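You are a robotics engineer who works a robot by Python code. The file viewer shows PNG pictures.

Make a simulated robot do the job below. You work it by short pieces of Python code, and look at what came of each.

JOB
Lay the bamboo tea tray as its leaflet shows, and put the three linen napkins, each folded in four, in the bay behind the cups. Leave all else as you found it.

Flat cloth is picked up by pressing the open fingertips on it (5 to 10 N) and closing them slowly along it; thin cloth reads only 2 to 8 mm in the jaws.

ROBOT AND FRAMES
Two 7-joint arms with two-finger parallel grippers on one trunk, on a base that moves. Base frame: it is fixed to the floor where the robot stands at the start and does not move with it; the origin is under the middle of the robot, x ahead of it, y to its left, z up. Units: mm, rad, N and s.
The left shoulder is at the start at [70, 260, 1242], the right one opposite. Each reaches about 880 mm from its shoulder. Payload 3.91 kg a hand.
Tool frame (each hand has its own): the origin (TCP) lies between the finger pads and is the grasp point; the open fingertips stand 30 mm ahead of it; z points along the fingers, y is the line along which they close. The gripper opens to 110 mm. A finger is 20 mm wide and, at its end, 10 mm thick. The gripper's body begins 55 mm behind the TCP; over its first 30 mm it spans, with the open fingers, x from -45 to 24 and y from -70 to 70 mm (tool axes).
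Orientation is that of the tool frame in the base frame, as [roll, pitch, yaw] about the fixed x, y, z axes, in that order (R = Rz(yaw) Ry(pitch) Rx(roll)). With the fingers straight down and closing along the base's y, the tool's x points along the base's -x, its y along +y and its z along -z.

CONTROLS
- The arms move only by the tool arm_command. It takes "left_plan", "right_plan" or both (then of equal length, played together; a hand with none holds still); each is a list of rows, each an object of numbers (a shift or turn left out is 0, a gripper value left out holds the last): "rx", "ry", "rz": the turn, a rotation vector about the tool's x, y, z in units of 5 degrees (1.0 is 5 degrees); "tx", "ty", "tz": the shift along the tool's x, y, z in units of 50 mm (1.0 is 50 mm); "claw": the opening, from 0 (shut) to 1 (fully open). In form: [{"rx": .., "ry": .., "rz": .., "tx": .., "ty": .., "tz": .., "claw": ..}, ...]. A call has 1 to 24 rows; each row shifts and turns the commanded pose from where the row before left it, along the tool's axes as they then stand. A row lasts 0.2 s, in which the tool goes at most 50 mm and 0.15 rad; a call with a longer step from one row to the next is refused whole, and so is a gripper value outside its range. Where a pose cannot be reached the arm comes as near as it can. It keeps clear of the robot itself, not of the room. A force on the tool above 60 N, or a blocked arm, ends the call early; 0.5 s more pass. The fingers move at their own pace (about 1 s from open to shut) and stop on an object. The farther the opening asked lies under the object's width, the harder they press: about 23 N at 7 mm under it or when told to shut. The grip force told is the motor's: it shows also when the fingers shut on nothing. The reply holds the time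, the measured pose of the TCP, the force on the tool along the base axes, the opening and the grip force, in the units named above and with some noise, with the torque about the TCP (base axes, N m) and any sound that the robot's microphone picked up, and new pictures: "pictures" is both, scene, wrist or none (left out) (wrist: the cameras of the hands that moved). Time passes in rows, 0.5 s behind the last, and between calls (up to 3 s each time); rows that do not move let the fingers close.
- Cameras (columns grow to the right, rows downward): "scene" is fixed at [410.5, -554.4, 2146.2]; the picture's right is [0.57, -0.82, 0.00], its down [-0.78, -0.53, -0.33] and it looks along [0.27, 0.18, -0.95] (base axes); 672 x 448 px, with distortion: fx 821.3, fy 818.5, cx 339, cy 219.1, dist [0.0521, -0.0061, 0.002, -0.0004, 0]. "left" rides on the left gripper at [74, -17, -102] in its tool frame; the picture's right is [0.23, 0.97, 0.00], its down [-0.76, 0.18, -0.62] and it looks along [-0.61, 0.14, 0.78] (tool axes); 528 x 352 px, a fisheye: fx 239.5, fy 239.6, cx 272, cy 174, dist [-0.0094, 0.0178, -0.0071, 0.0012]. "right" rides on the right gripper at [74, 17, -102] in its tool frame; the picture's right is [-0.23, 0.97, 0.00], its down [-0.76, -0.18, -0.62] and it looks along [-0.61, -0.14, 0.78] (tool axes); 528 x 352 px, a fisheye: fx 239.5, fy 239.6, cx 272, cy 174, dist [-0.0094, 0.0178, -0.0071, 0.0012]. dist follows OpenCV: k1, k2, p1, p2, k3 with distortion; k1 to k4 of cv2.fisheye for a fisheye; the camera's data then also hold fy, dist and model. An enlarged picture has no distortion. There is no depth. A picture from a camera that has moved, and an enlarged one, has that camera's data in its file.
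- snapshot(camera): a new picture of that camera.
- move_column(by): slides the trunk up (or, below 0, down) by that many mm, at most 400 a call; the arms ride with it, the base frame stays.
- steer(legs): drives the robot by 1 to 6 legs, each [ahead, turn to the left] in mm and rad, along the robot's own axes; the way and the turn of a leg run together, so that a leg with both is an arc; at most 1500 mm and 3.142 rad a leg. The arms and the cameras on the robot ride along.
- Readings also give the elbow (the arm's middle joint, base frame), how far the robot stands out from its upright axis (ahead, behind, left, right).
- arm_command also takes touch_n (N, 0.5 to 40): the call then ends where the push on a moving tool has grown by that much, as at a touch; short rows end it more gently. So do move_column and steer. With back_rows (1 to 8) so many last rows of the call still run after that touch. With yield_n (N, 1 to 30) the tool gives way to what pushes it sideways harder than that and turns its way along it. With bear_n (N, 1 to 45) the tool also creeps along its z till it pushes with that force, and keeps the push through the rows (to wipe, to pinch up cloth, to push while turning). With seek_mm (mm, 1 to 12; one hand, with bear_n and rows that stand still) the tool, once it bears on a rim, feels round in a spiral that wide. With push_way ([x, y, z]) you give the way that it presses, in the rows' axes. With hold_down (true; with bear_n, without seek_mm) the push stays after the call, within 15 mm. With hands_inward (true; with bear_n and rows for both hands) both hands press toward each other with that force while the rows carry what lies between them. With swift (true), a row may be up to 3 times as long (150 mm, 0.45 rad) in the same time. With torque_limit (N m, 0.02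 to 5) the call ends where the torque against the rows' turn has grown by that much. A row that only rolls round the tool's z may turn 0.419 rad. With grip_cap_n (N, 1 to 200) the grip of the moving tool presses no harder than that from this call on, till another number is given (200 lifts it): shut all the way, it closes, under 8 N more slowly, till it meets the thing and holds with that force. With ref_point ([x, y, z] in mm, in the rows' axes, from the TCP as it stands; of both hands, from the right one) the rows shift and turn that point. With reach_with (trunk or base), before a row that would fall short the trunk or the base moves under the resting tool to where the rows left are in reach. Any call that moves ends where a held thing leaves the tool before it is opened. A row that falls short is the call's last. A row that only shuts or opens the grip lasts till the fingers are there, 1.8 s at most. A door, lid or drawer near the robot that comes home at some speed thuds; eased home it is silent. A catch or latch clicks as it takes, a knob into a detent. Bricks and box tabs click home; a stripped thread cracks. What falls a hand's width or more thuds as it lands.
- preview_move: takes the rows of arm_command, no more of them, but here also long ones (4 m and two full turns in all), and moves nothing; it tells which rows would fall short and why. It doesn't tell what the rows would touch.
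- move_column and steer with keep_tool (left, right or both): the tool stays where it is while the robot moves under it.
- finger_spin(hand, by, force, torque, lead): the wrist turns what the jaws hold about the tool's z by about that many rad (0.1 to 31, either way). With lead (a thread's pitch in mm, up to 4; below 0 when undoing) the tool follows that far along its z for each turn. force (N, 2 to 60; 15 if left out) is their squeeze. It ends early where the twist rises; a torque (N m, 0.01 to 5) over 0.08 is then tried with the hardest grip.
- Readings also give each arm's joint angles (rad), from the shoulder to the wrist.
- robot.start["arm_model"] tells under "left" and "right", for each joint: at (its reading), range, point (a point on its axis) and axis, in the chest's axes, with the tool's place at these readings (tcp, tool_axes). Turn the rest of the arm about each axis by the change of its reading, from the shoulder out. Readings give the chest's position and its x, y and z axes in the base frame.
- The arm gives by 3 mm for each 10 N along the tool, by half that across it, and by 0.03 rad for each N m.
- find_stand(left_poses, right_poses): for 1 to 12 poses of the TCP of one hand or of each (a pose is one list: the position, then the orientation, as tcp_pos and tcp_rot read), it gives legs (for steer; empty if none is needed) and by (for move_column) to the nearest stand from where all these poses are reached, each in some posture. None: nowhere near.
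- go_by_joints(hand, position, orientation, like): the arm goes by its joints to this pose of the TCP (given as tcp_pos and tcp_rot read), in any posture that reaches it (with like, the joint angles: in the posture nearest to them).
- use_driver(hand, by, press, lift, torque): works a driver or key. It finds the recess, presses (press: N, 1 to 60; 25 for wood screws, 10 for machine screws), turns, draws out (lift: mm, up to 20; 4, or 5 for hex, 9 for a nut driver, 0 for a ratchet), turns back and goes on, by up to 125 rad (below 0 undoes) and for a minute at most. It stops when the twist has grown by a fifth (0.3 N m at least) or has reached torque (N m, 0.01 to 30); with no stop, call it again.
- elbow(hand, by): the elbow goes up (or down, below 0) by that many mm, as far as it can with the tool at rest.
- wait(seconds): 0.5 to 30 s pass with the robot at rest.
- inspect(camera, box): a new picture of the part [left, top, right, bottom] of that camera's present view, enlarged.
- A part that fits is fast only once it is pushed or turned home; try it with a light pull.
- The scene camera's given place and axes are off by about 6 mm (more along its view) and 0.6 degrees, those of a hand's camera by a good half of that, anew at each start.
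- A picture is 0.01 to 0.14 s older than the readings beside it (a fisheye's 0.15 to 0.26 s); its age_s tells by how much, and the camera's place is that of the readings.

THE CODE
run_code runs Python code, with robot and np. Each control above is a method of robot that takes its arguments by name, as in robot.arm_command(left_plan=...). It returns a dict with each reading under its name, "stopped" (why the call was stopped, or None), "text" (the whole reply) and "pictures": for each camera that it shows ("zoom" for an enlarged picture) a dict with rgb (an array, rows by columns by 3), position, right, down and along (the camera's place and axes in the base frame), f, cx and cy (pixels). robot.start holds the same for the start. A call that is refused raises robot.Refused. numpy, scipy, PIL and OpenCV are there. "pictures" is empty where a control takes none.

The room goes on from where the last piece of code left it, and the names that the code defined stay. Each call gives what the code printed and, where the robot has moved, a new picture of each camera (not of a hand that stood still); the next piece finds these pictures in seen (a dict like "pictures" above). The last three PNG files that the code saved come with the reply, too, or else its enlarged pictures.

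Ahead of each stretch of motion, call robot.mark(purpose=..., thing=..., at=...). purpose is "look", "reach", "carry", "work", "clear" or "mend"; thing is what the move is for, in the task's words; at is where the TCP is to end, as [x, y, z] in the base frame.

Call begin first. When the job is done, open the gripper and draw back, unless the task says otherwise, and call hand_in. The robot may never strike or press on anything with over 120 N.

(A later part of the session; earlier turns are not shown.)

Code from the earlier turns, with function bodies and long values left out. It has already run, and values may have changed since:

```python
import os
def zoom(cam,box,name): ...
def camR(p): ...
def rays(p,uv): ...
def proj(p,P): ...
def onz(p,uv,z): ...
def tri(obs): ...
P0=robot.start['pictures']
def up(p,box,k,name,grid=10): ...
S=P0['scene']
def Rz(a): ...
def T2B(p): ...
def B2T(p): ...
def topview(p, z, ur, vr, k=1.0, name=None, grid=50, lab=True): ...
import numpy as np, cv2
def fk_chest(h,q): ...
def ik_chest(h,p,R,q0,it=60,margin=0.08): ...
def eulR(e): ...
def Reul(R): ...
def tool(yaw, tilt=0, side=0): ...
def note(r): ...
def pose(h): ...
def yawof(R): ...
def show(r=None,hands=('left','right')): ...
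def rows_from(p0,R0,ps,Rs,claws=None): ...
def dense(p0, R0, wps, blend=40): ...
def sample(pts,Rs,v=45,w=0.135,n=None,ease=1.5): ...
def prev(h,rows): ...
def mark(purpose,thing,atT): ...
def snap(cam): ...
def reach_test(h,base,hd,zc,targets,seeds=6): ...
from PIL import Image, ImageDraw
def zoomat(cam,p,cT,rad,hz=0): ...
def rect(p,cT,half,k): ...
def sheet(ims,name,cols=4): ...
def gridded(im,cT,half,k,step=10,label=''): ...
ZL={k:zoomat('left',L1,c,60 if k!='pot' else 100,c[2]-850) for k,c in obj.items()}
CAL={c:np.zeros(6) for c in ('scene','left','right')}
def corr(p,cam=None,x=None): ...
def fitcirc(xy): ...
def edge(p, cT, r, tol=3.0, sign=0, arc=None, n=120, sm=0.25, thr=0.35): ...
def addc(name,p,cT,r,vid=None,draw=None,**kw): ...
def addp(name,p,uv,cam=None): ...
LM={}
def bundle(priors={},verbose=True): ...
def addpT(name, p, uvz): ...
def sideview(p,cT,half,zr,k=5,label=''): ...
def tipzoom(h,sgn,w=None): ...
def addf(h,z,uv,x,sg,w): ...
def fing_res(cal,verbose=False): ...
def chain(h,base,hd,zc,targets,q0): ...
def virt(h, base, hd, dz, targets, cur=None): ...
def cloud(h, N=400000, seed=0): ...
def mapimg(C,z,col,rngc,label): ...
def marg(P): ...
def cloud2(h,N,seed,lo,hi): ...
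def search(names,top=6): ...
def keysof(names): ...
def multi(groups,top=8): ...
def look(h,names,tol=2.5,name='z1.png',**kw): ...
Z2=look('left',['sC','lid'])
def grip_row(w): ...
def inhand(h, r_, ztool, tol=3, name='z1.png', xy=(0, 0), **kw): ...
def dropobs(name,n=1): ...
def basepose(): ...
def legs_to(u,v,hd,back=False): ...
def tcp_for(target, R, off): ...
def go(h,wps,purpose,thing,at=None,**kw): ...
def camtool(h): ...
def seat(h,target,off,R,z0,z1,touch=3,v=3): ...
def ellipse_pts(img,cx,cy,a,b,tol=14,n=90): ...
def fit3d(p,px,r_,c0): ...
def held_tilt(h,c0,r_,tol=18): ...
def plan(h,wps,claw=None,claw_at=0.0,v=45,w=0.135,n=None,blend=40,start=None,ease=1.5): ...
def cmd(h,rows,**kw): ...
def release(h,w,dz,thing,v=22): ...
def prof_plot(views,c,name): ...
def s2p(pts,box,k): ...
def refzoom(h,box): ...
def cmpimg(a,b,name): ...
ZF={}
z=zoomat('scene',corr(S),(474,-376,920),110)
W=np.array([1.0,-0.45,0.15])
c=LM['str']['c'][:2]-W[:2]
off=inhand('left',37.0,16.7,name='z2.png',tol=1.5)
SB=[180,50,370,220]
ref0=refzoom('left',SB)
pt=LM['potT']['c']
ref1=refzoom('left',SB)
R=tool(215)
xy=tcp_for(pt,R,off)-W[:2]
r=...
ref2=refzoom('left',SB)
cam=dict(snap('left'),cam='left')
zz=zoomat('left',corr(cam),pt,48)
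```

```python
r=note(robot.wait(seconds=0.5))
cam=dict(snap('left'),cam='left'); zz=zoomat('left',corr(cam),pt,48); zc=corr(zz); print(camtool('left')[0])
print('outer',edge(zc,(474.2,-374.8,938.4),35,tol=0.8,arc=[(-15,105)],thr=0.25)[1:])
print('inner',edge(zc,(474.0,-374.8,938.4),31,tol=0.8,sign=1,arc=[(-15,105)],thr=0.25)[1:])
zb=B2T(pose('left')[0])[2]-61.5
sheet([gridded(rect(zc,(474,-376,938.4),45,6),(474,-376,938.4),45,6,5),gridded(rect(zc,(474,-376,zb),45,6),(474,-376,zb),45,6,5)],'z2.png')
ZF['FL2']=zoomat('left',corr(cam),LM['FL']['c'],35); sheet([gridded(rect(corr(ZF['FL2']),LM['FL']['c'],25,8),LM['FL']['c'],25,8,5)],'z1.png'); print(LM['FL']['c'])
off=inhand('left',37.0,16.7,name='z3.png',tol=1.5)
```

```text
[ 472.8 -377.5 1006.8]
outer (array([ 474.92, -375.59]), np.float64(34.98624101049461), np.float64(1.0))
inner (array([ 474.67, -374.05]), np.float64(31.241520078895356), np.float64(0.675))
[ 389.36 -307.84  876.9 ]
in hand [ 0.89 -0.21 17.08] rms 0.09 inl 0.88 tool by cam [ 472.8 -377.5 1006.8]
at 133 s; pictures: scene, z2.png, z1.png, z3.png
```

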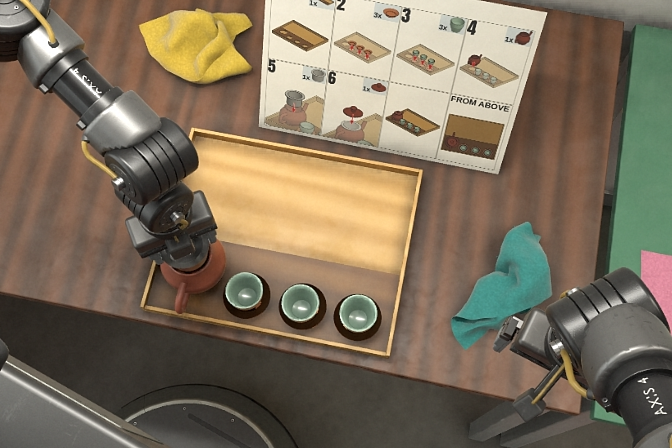

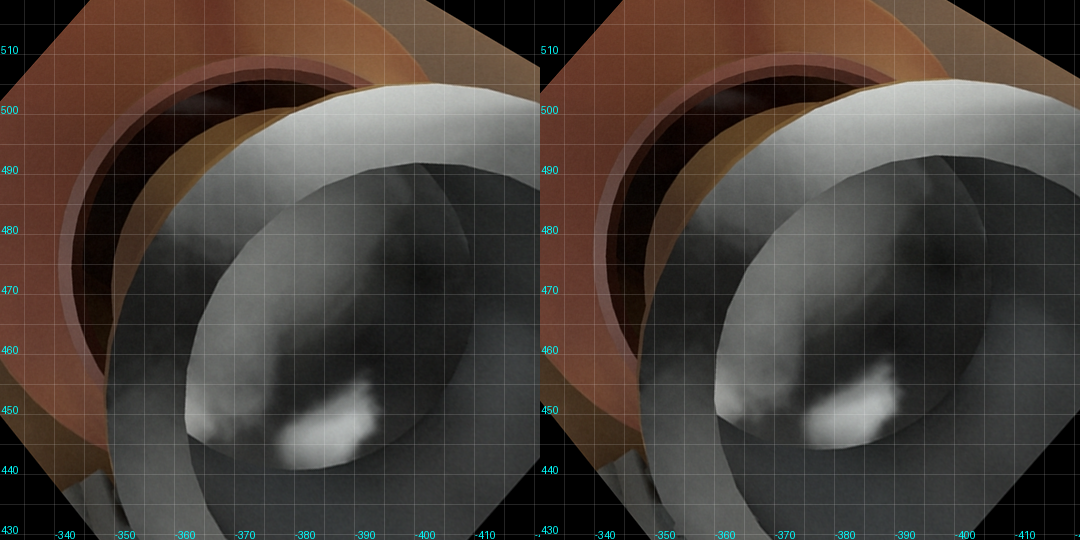

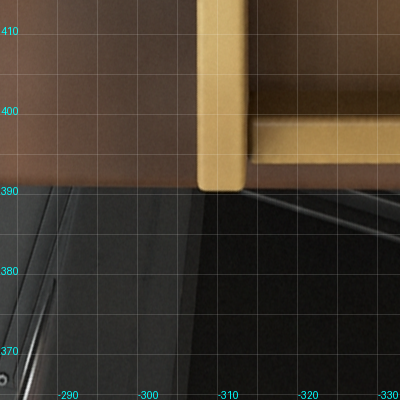

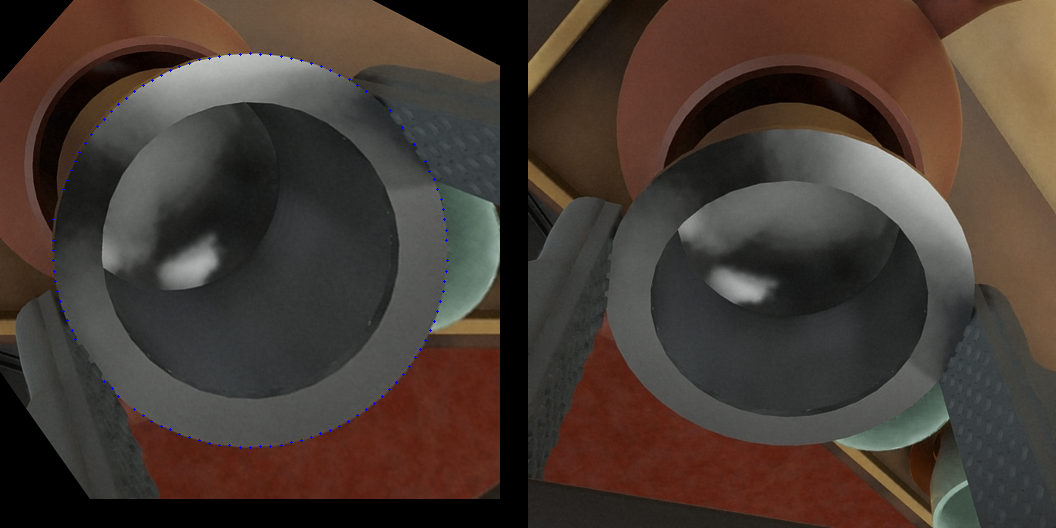

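```python
pm=B2T(pose('left')[0]); xy=pm[:2]+[1.6,1.5]; print(pm)
rows=plan('left',[((xy[0],xy[1],1003),tool(215),1),((xy[0],xy[1],996),None)],v=3,ease=0)
rows+=plan('left',[((xy[0],xy[1],954),None)],v=4.5,ease=0,start=(T2B((xy[0],xy[1],996)),tool(215)))
r=cmd('left',rows,touch_n=3); show(r,['left']); print(len(rows),camtool('left')[0])
ref3=refzoom('left',SB); cmpimg(ref0,ref3,'z1.png')
```

```text
[ 471.96 -376.83 1006.8 ]
t 135.9 stopped: stopped in row 13 (left hand): the force on the tool changed by as much as was asked; the commanded pose now lies on the row's line, as far along as the tool got
left T [ 474.6 -376.   966.5] yaw -145.1 z [-0.002, -0.004, -1.0] F [ 0.2 -0.1 -0.6] M [-0.    0.02  0.  ] w 72.1 g 22.9 q [ 1.45  0.14 -2.04  1.96 -1.16 -0.29  1.12] elb [ 595. -199. 1329.]
  | left joints allow a turn about the tool's z of: [4.189, -1.92]
  | stopped in row 13 (left hand): the force on the tool changed by as much as was asked; the commanded pose now lies on the row's line, as far along as the tool got
14 [ 475.6  -376.55  966.65]
at 136 s; pictures: scene, left, z1.png
```

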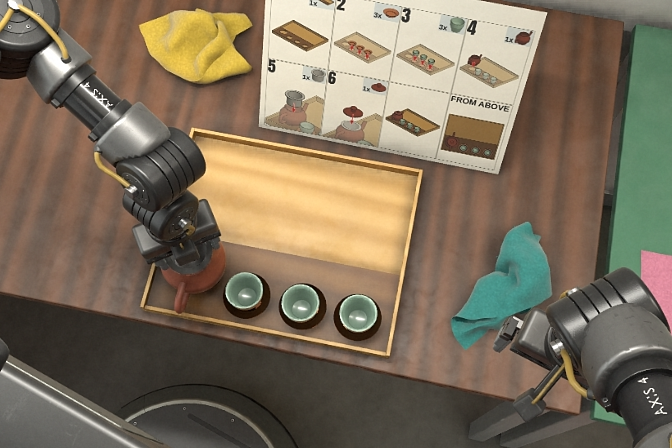

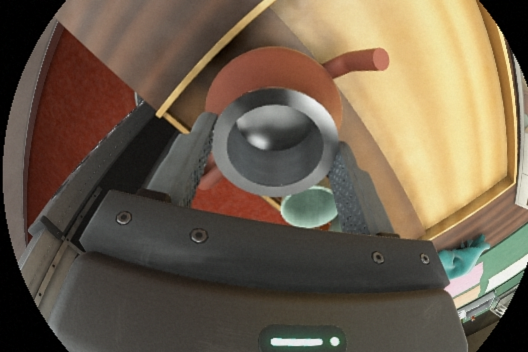

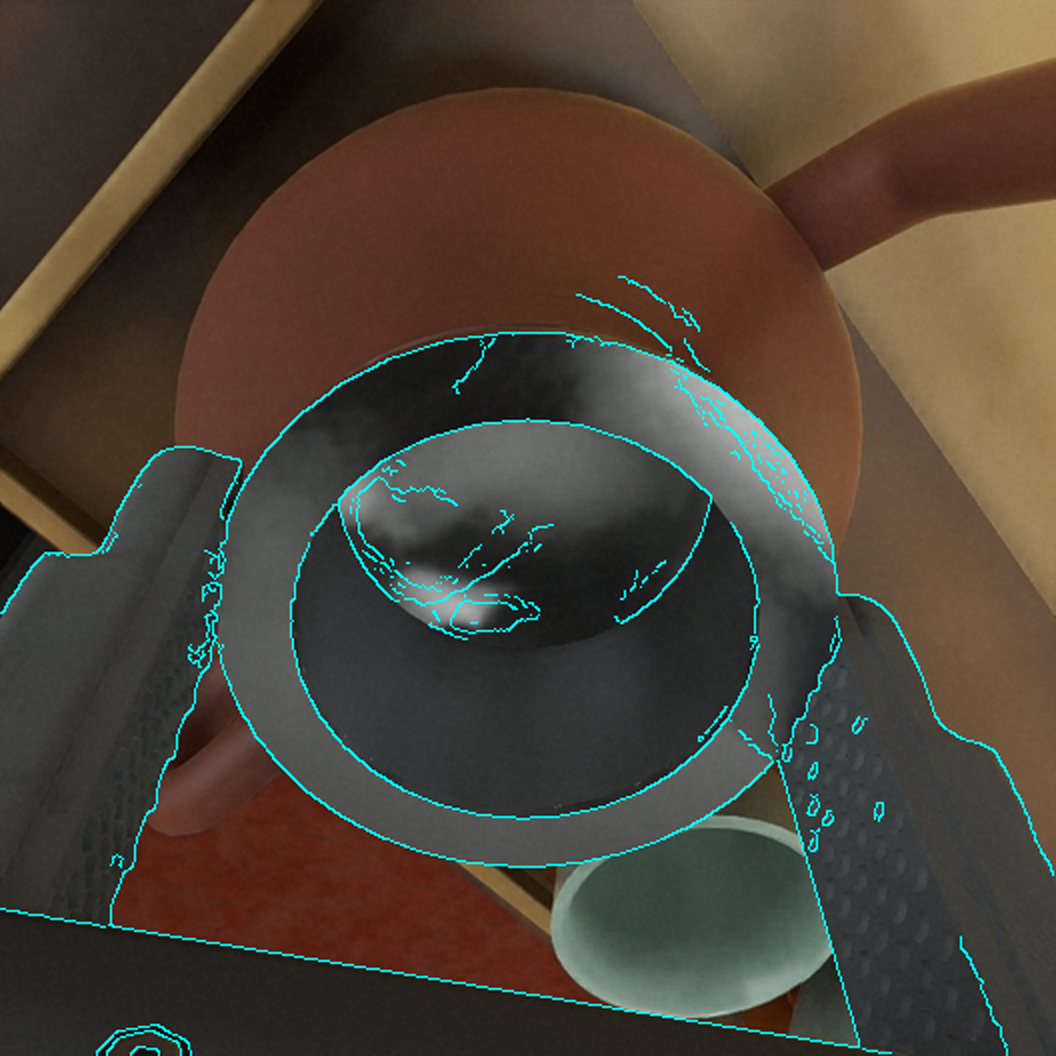

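```python
pm=B2T(pose('left')[0]); p1=pm+[-1.0,0.3,-0.5]
mark('clear','strainer',pm+[0,0,35])
rows=plan('left',[(p1,None)])+[grip_row(84),{}]+plan('left',[(p1+[0,0,35],None)],v=18,ease=1.2,start=(T2B(p1),tool(215)))
r=cmd('left',rows); show(r,['left'])
sheet([gridded(rect(corr(Z2['lid']),(792.8,261.1,z_),25,8),(792.8,261.1,z_),25,8,5,label='L2 z=%d'%z_) for z_ in (866,874,880,884)]+[gridded(rect(corr(ZL['lid']),(792.8,261.1,z_),25,8),(792.8,261.1,z_),25,8,5,label='L1 z=%d'%z_) for z_ in (866,874,880,884)],'z1.png',4)
```

```text
t 137.8 stopped: None
left T [ 472.4 -375.6 1001. ] yaw -145.1 z [-0.002, -0.004, -1.0] F [ 0.3 -0.3 -0.2] M [ 0.04  0.04 -0.01] w 84.0 g 0.1 q [ 1.52  0.15 -1.99  2.04 -1.2  -0.24  1.19] elb [ 599. -198. 1355.]
  | left joints allow a turn about the tool's z of: [4.189, -1.745]
at 138 s; pictures: scene, left, z1.png
```

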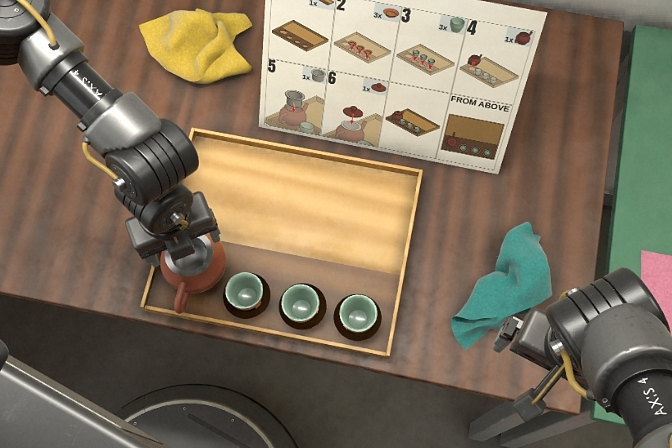

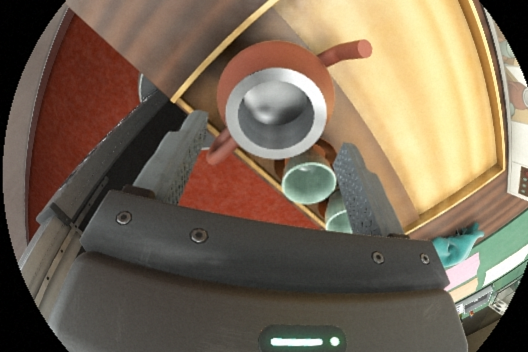

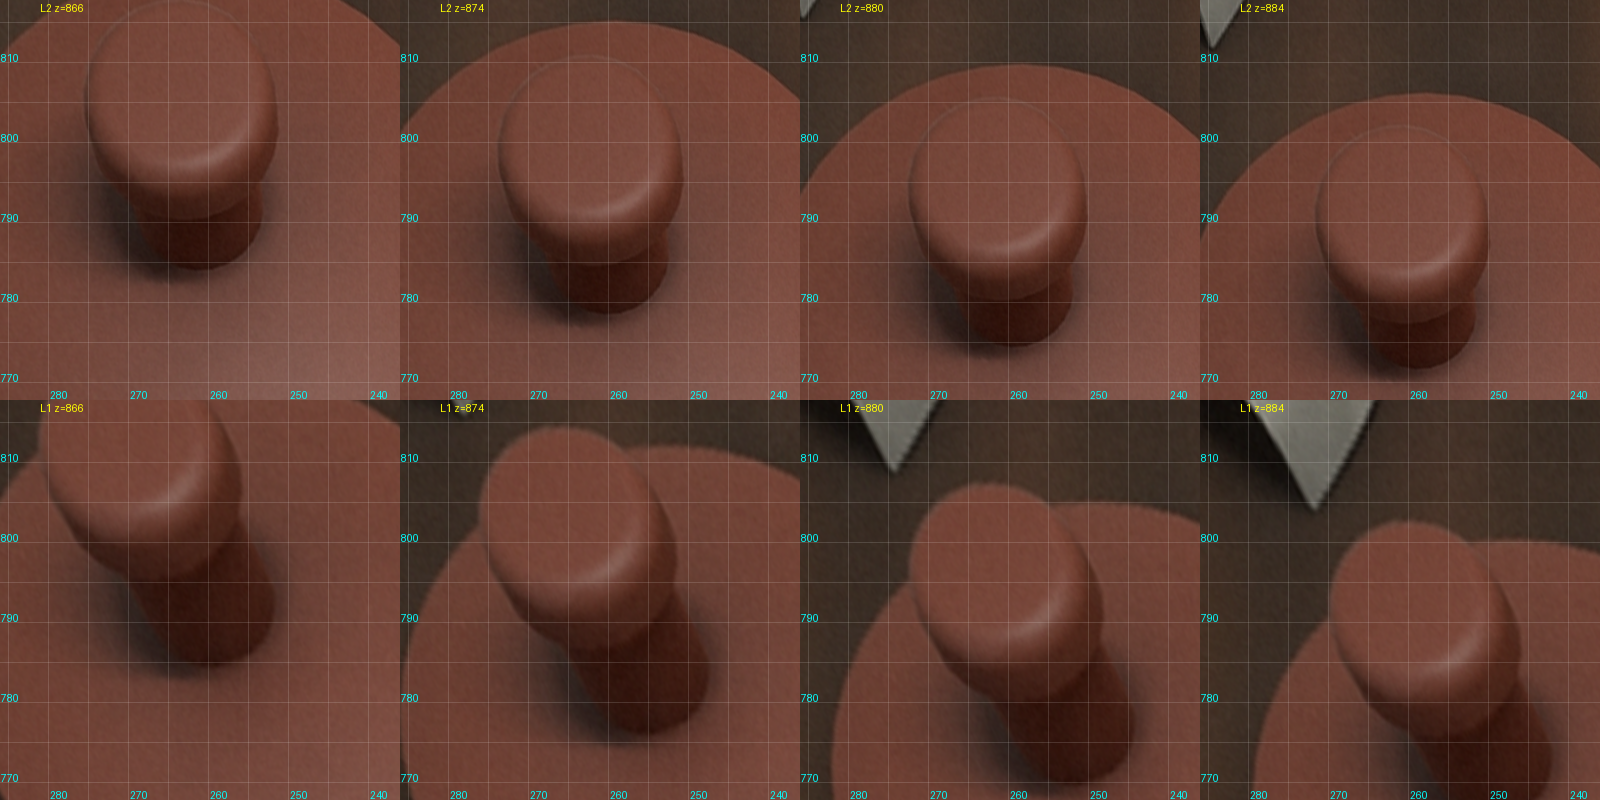

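```python
Rl=tool(215,-15); zt=B2T(Rl[:,2]); knob=np.array([792.8,261.1,880]); G=knob-19*zt-W; print(G,zt)
p0,R0=pose('left')
for yp in (215,185,160):
    seq=[((560,-200,1000),tool(215,-5)),((700,100,975),Rl),(G+[0,0,45],Rl),(G,Rl),(G+[0,0,45],Rl),((700,100,975),Rl),((540,-250,1010),tool(yp,-15)),((472,-378,1005),tool(yp,-15)),((472,-378,978),tool(yp,-15))]
    print(yp,prev('left',rows_from(p0,R0,[T2B(p) for p,R in seq],[R for p,R in seq])))
r=go('left',[((580,-170,1000),tool(215,-5),120),((G[0]-15,G[1]-35,965),Rl,35),(G+[0,0,32],None)],'reach','lid',at=G,claw=46,claw_at=0.2,v=45,ease=2.5,tail=[{}])
Z=look('left',['lid'],tol=2)
z=zoomat('scene',corr(S),(474,-376,930),70); Image.fromarray(z['rgb']).save('z3.png')
print(edge(corr(z),(474.5,-376.5,940.4),37,tol=2,sign=-1)[1:])
print(camtool('left')[0])
```

```text
[787.77 258.73 898.2 ] [ 0.21  0.15 -0.97]
215 every row is in reach
185 every row is in reach
160 every row is in reach
rows 20
t 142.2 stopped: None
left T [787.5 259.9 931.4] yaw -144.7 z [0.211, 0.153, -0.965] F [-0.  -0.5  0. ] M [ 0.08 -0.01  0.02] w 46.0 g 0.0 q [ 1.15  0.86 -2.27  0.29 -0.58  0.59 -0.64] elb [ 534.   75. 1260.]
  | left joints allow a turn about the tool's z of: [2.618, -3.665]
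lid    left  c=[792.53 260.66] r=35.17 z=860.3 inl=0.90
(array([ 474.09, -376.39]), np.float64(37.041347575121634), np.float64(1.0))
[788.42 259.29 931.47]
at 142 s; pictures: scene, left, z1.png, z3.png
```

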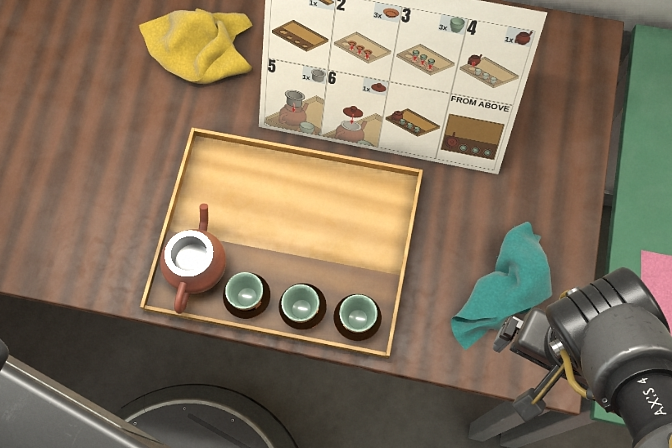

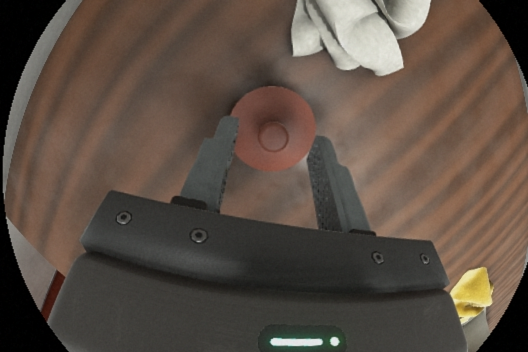

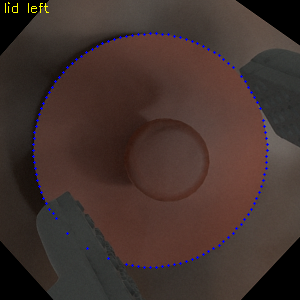

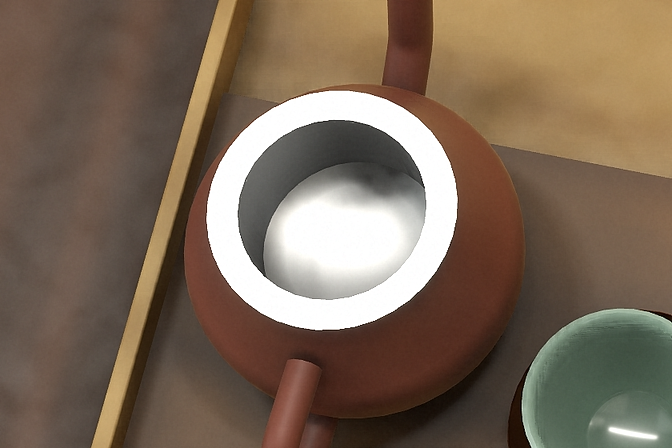

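```python
G=np.array([792.6,260.8,880])-19*zt-W
r=go('left',[(G,Rl)],None,None,v=12,tail=[grip_row(13),{}])
print(camtool('left')[0])
LB=[195,50,355,200]; ref0=refzoom('left',LB)
cam=dict(snap('left'),cam='left'); zz=zoomat('left',corr(cam),LM['lid']['c'],47)
px,c2,r2,fr=edge(corr(zz),(792.6,260.8,860.3),35.1,tol=2,arc=[(-30,100)]); print(c2,r2,fr)
pc,Rt=camtool('left'); lid_t=B2T(Rt.T).dot(np.r_[c2,860.3]-pc); lid_n=B2T(Rt.T).dot([0,0,1.]); print(lid_t,lid_n)
assert 17<r['left_grip_width']<24
mark('carry','lid',(470,-379,982))
r=go('left',[(G+[-6,-6,35],None)],None,None,v=10,ease=1.5)
ref1=refzoom('left',LB); cmpimg(ref0,ref1,'z1.png')
```

```text
rows 7
t 145.6 stopped: None
left T [786.3 256.9 898.9] yaw -145.2 z [0.218, 0.152, -0.964] F [ 0.1 -0.4  0.1] M [0.05 0.01 0.01] w 20.5 g 22.7 q [ 0.98  0.78 -2.53  0.11 -0.21  0.77 -0.22] elb [ 515.   63. 1209.]
  | left joints allow a turn about the tool's z of: [0.0, 0.0]
[787.24 256.32 899.08]
[792.91 260.33] 35.43247830152884 1.0
[-3.49  0.01 39.24] [ 0.26 -0.   -0.96]
rows 5
t 147.0 stopped: None
left T [783.6 253.3 932.1] yaw -145.2 z [0.215, 0.15, -0.965] F [ 0.1 -0.5 -0.4] M [0.06 0.02 0.01] w 20.5 g 22.6 q [ 1.17  0.9  -2.08  0.38 -0.7   0.44 -0.79] elb [ 531.   87. 1273.]
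  | left joints allow a turn about the tool's z of: [2.618, -3.84]
at 147 s; pictures: scene, left, z1.png
```

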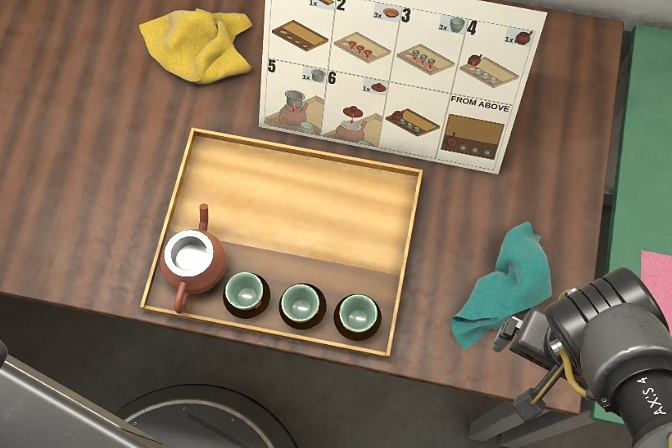

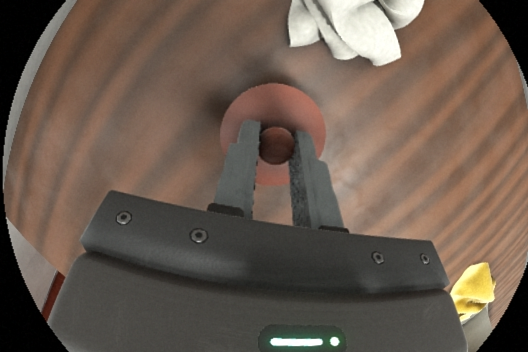

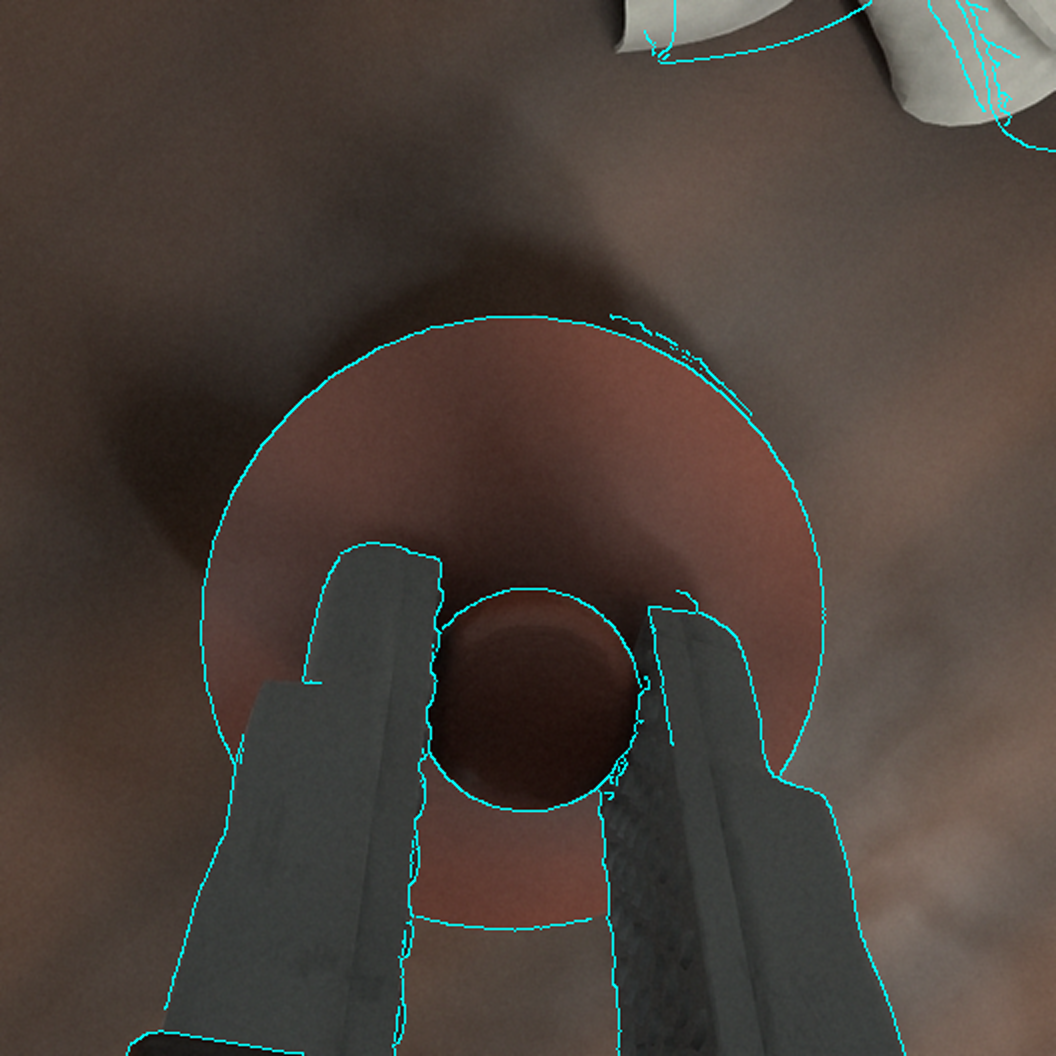

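```python
Rl2=tool(215,-15.2); tgtc=np.array([474.3,-376.2,956]); P=tgtc-B2T(Rl2@lid_t)-W; print(P)
r=go('left',[((700,100,975),None,80),((530,-250,1020),None,80),((P[0],P[1],1020),Rl2,18),(P,None)],None,None,v=34,n=24,ease=2.5)
r=note(robot.wait(seconds=0.5))
ref2=refzoom('left',LB); cmpimg(ref0,ref2,'z1.png')
pc,Rt=camtool('left'); now=pc+B2T(Rt@lid_t); print(now,B2T(Rt@lid_n))
cam=dict(snap('left'),cam='left'); zz=zoomat('left',corr(cam),(474.3,-376.2,940.4),50); zc=corr(zz)
print('flange',edge(zc,(474.5,-376,940.4),37,tol=2,arc=[(-20,90)],thr=0.25)[1:])
sheet([gridded(rect(zc,(474,-376,940.4),45,6),(474,-376,940.4),45,6,5),gridded(rect(zc,(474,-376,now[2]),45,6),(474,-376,now[2]),45,6,5)],'z2.png')
```

```text
[ 467.62 -379.72  994.63]
rows 24
t 152.2 stopped: None
left T [ 468.1 -378.9  996. ] yaw -145.2 z [0.213, 0.147, -0.966] F [-0.1 -0.2 -0.2] M [0.02 0.   0.  ] w 20.5 g 22.2 q [ 1.64 -0.16 -2.22  2.03 -1.21 -0.24  1.49] elb [ 559. -303. 1393.]
  | left joints allow a turn about the tool's z of: [4.538, -1.396]
[ 474.27 -375.46  956.67] [0. 0. 1.]
flange (array([ 474.98, -375.21]), np.float64(37.17439776882943), np.float64(0.918918918918919))
at 153 s; pictures: scene, left, z1.png, z2.png
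```

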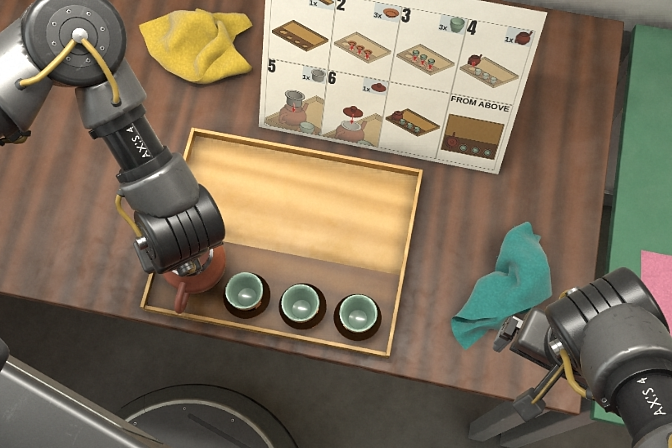

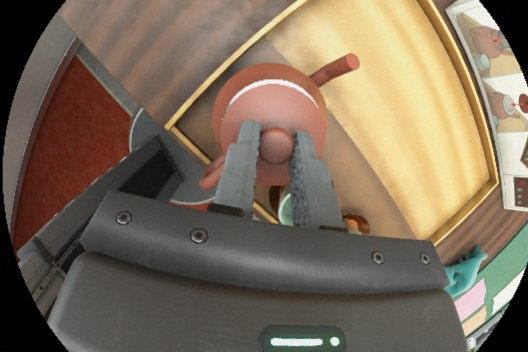

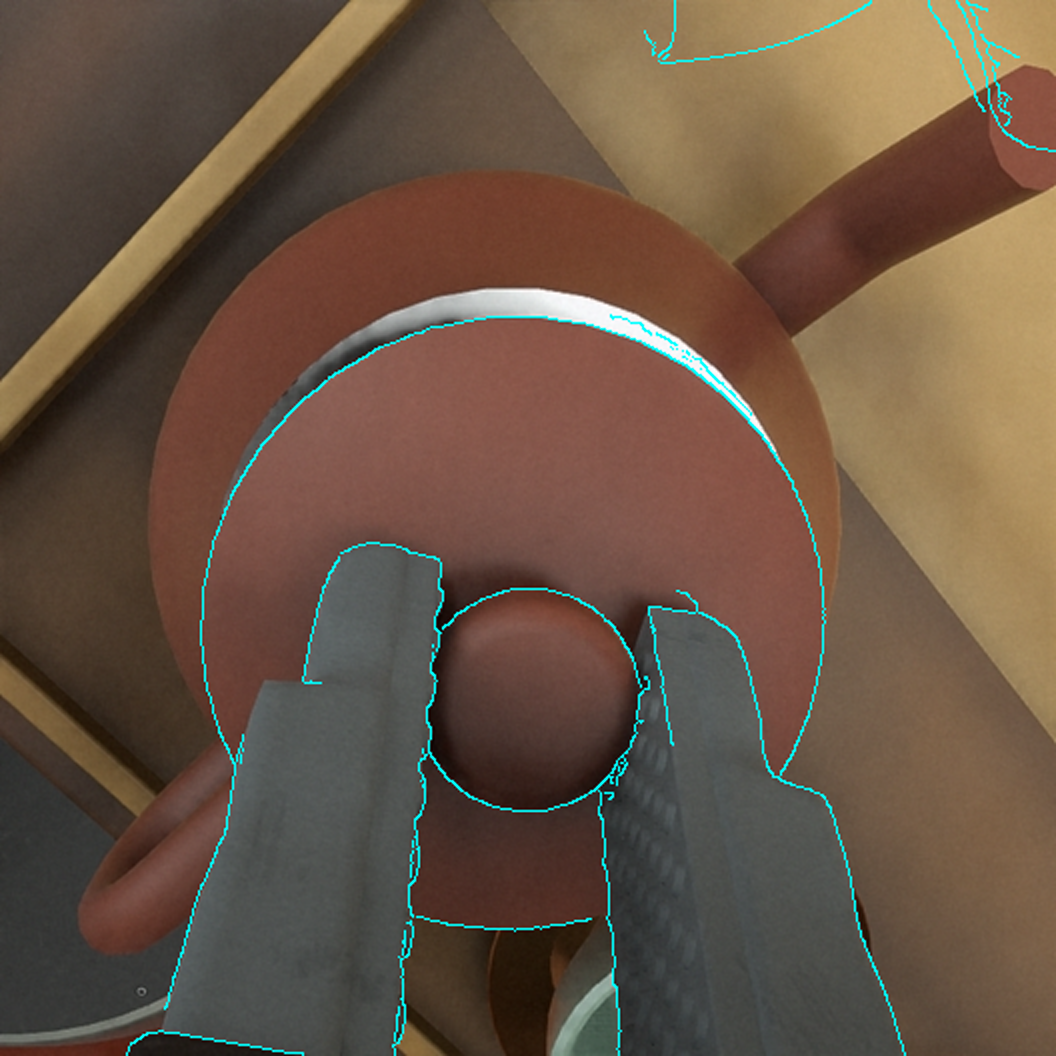

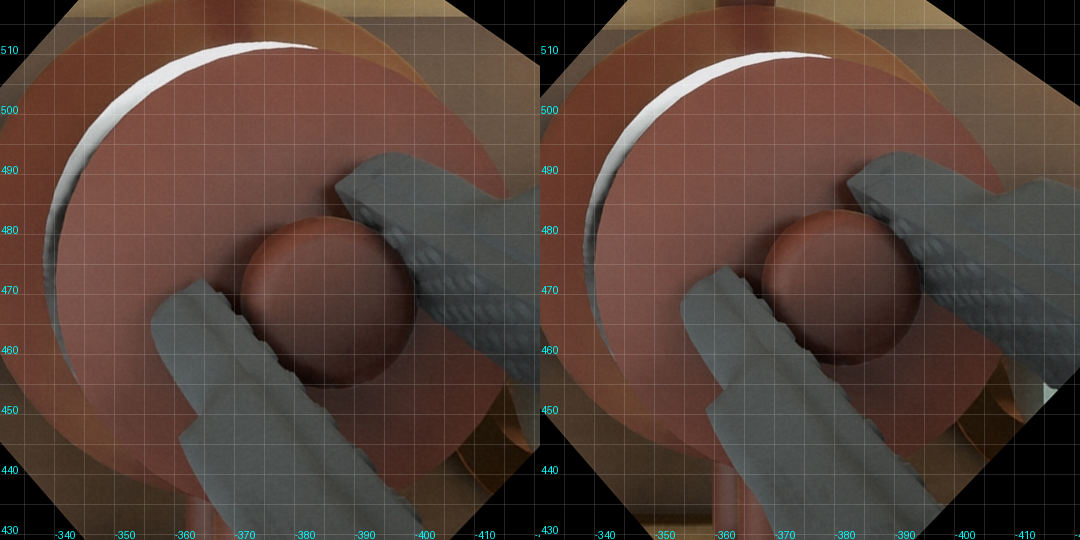

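```python
pm=B2T(pose('left')[0]); xy=pm[:2]+[0.5,0.1]
rows=plan('left',[((xy[0],xy[1],992),None,1),((xy[0],xy[1],978),None)],v=2.8,ease=0)
r=cmd('left',rows,touch_n=3); show(r,['left'])
pc,Rt=camtool('left'); print(pc+B2T(Rt@lid_t))
ref3=refzoom('left',LB); cmpimg(ref0,ref3,'z1.png')
```

```text
t 154.9 stopped: stopped in row 7 (left hand): the force on the tool changed by as much as was asked; the commanded pose now lies on the row's line, as far along as the tool got
left T [ 468.  -379.8  980. ] yaw -145.2 z [0.215, 0.148, -0.965] F [0.  0.  0.5] M [0.08 0.01 0.02] w 20.5 g 22.6 q [ 1.6  -0.16 -2.24  1.99 -1.2  -0.26  1.47] elb [ 558. -305. 1378.]
  | left joints allow a turn about the tool's z of: [4.538, -1.571]
  | stopped in row 7 (left hand): the force on the tool changed by as much as was asked; the commanded pose now lies on the row's line, as far along as the tool got
[ 474.47 -376.27  941.19]
at 155 s; pictures: scene, left, z1.png
```

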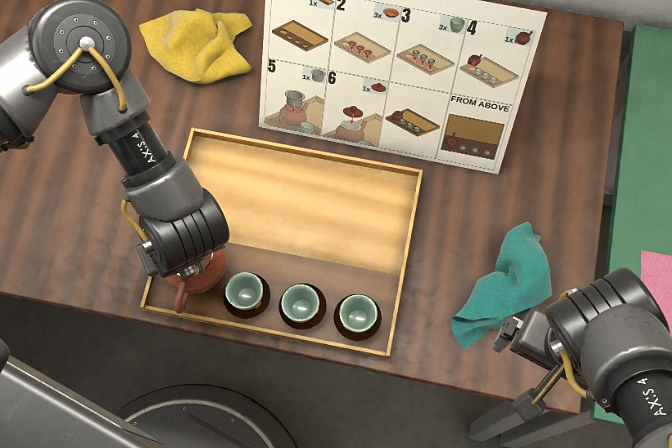

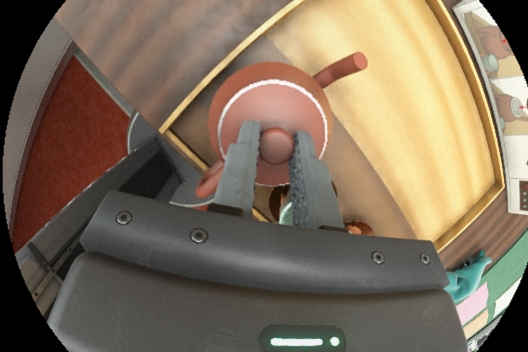

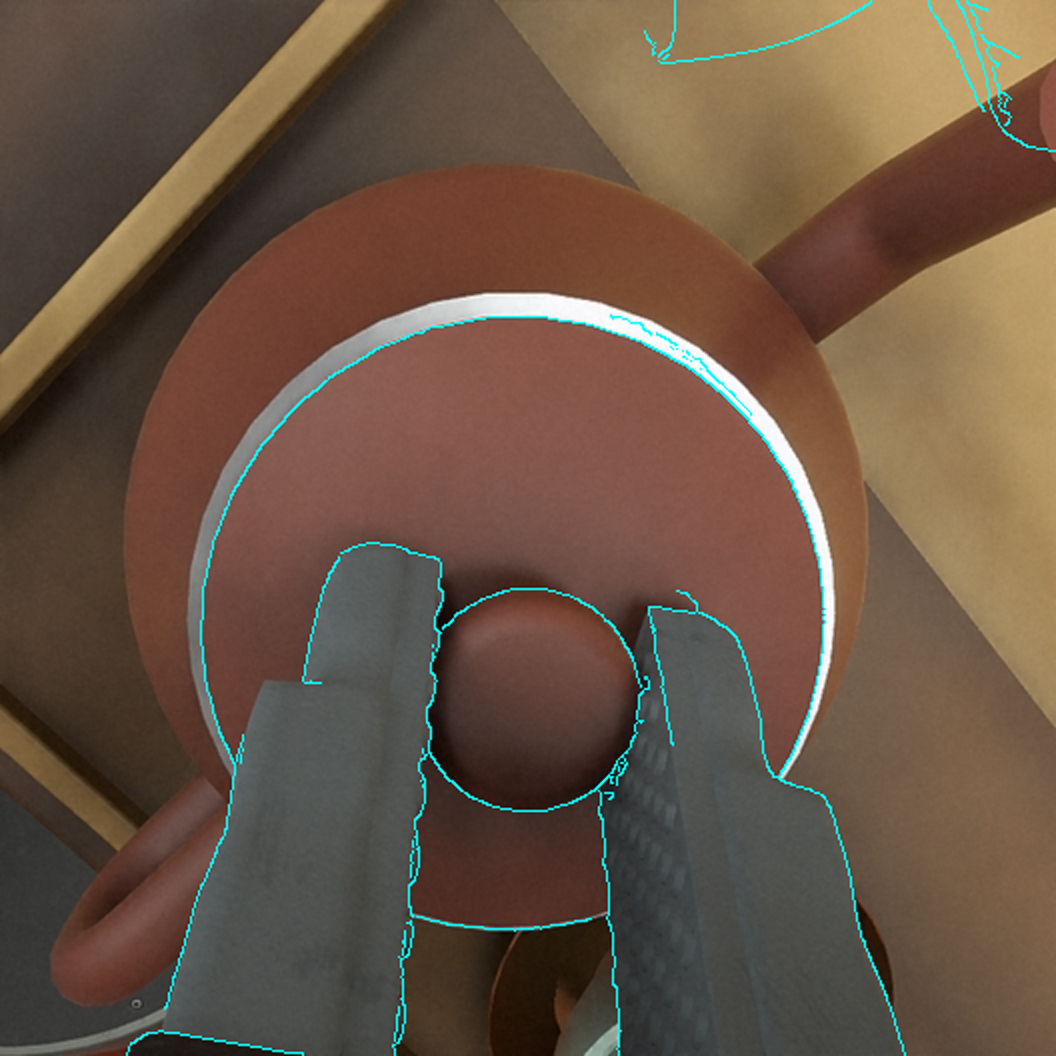

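```python
r=release('left',44,45,'lid'); show(r,['left'])
RR=dict(snap('right'),cam='right')
topview(corr(RR),0,(-1500,1200),(-3600,200),0.33,'z1.png',grid=200);
topview(corr(R0),0,(-1500,1200),(-3600,200),0.33,'z2.png',grid=200);
print(sorted(os.listdir('pics'))[-8:])
```

```text
t 156.6 stopped: None
left T [ 468.6 -379.5 1025. ] yaw -145.2 z [0.215, 0.148, -0.965] F [ 0.1 -0.4  0.1] M [0.04 0.   0.  ] w 43.5 g 0.1 q [ 1.7  -0.14 -2.16  2.08 -1.24 -0.19  1.52] elb [ 559. -299. 1417.]
  | left joints allow a turn about the tool's z of: [4.538, -1.396]
Traceback (most recent call last):
  File "code82", line 5, in <module>
    topview(corr(R0),0,(-1500,1200),(-3600,200),0.33,'z2.png',grid=200);
            ~~~~^^^^
IndexError: only integers, slices (`:`), ellipsis (`...`), numpy.newaxis (`None`) and integer or boolean arrays are valid indices
at 157 s; pictures: scene, left, z1.png
```

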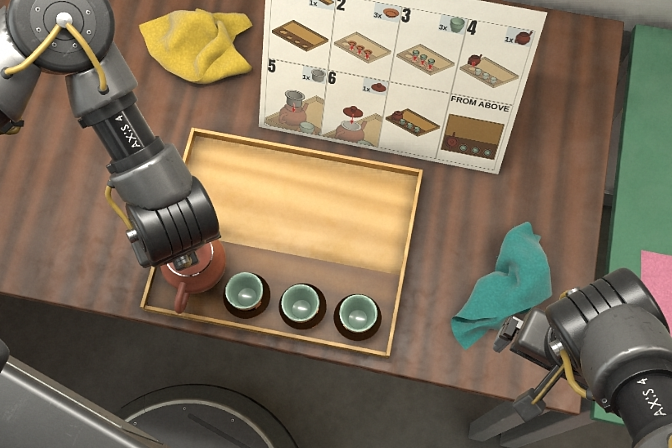

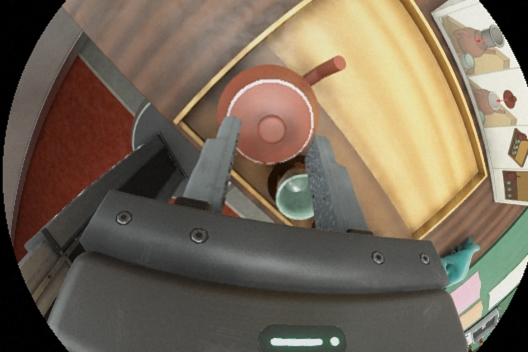

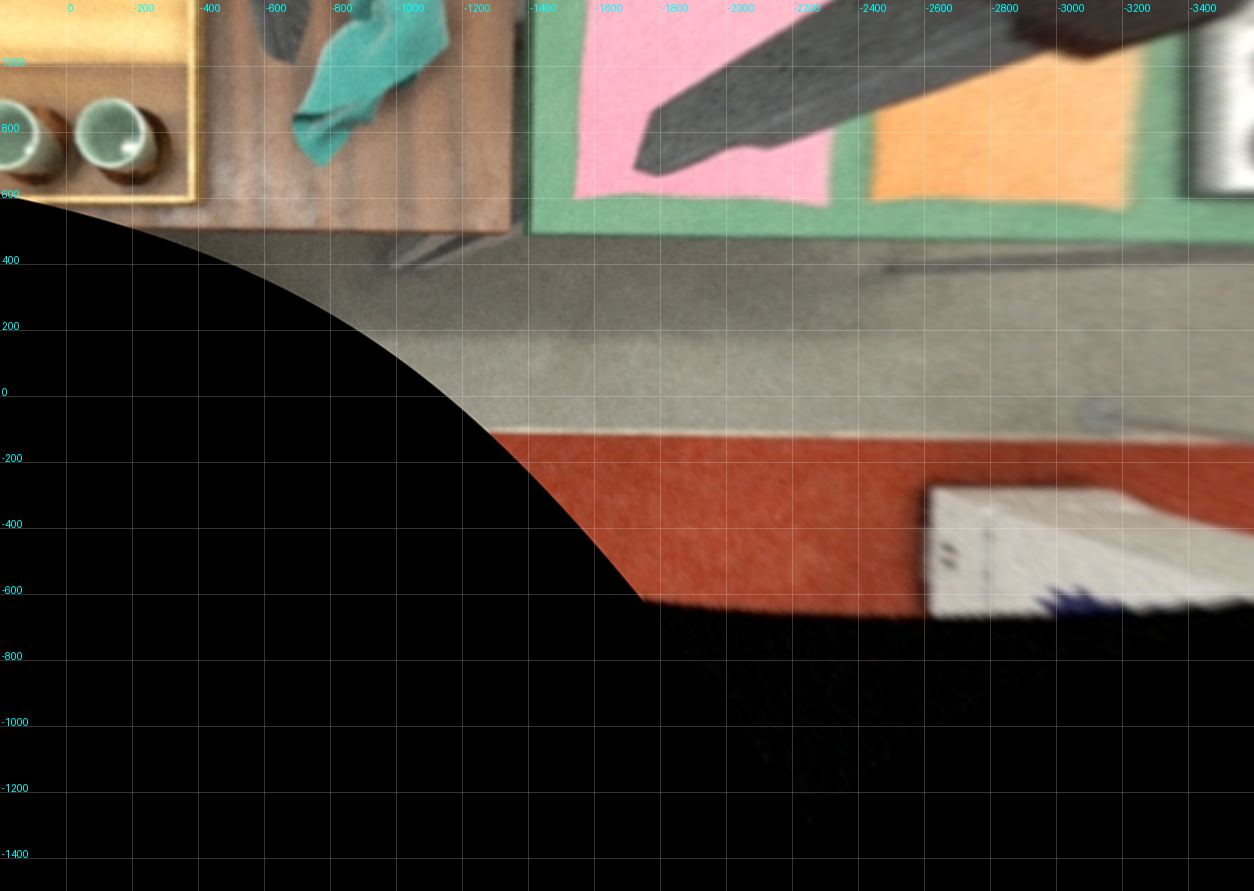

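```python
R0cam=dict(P0['right'],cam='right')
def foldseq(v,yaw,lean,ufar=620,unear=400):
    sg=1 if yaw>180 else -1
    return [((ufar-60,v,1080),tool(yaw)),((ufar,v,920),tool(yaw)),((ufar,v,880),tool(yaw)),((ufar-30,v,950),tool(yaw)),(((ufar+unear)/2,v,990),tool(yaw,0,sg*lean/2)),((unear,v,930),tool(yaw,0,sg*lean)),((unear-10,v,885),tool(yaw,0,sg*lean)),((unear-20,v,960),tool(yaw,0,sg*lean))]
print(B2T(tool(270,0,30)[:,2]),B2T(tool(90,0,-30)[:,2]))
for bu in (0,50):
  for dz in (0,-60):
    base=(bu,-1350); print(base,dz)
    print('  L',virt('left',base,0,dz,foldseq(-1100,270,-30)+foldseq(-1385,270,-30)))
    print('  R',virt('right',base,0,dz,foldseq(-1595,90,-30)+foldseq(-1310,90,-30)))
```

```text
[ 0.5   0.   -0.87] [ 0.5  -0.   -0.87]
(0, -1350) 0
  L left hand would fall short: row 10, 11, 12 (row 10: joint 2, 3 at its end (1 is at the shoulder); short by 39.0 mm and 0.0 rad; another posture of the arm reaches the last pose; with reach_with the robot looks for a place from which the rows are in reach)
  R right hand would fall short: row 1, 2, 3, 4, 5, 6, 7, 8, 9, 10, 11, 12, 13, 14, 15, 16 (row 1: joint 1, 2 at its end (1 is at the shoulder); short by 75.0 mm and 0.471 rad; the last pose is in reach with the trunk moved by -50.0 mm; with reach_with the robot looks for a place from which the rows are in reach)
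(0, -1350) -60
  L left hand would fall short: row 10, 11 (row 10: joint 2, 3 at its end (1 is at the shoulder); short by 9.0 mm and 0.0 rad; another posture of the arm reaches the last pose; with reach_with the robot looks for a place from which the rows are in reach)
  R right hand would fall short: row 1, 2, 3, 4, 5, 6, 7, 8, 9, 10, 11, 12, 13, 14, 15, 16 (row 1: joint 1, 2 at its end (1 is at the shoulder); short by 49.0 mm and 0.314 rad; another posture of the arm reaches the last pose; with reach_with the robot looks for a place from which the rows are in reach)
(50, -1350) 0
  L every row is in reach
  R right hand would fall short: row 1, 2, 3, 4, 5, 6, 7, 8, 9, 10, 11, 12, 13, 14, 15, 16 (row 1: joint 1, 2 at its end (1 is at the shoulder); short by 49.0 mm and 0.332 rad; the last pose is in reach with the trunk moved by -500.0 mm; with reach_with the robot looks for a place from which the rows are in reach)
(50, -1350) -60
  L every row is in reach
  R right hand would fall short: row 1, 2, 3, 4, 5, 6, 7, 8, 9, 10, 11, 12, 13, 14, 15, 16 (row 1: joint 1, 2 at its end (1 is at the shoulder); short by 20.0 mm and 0.14 rad; the last pose is in reach with the trunk moved by -450.0 mm; with reach_with the robot looks for a place from which the rows are in reach)
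at 157 s; pictures: scene
```

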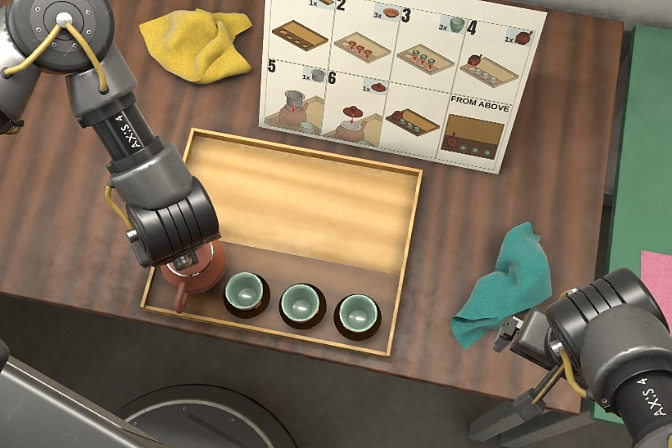

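```python
LL=dict(snap('left'),cam='left')
up(LL,(420,230,528,352),8,'z1.png',grid=10)
up(RR,(20,170,170,330),6,'z2.png',grid=10)
z=zoom('left',[430,240,528,352],'z3.png')
```

```text
at 157 s; pictures: z1.png, z2.png, z3.png
```

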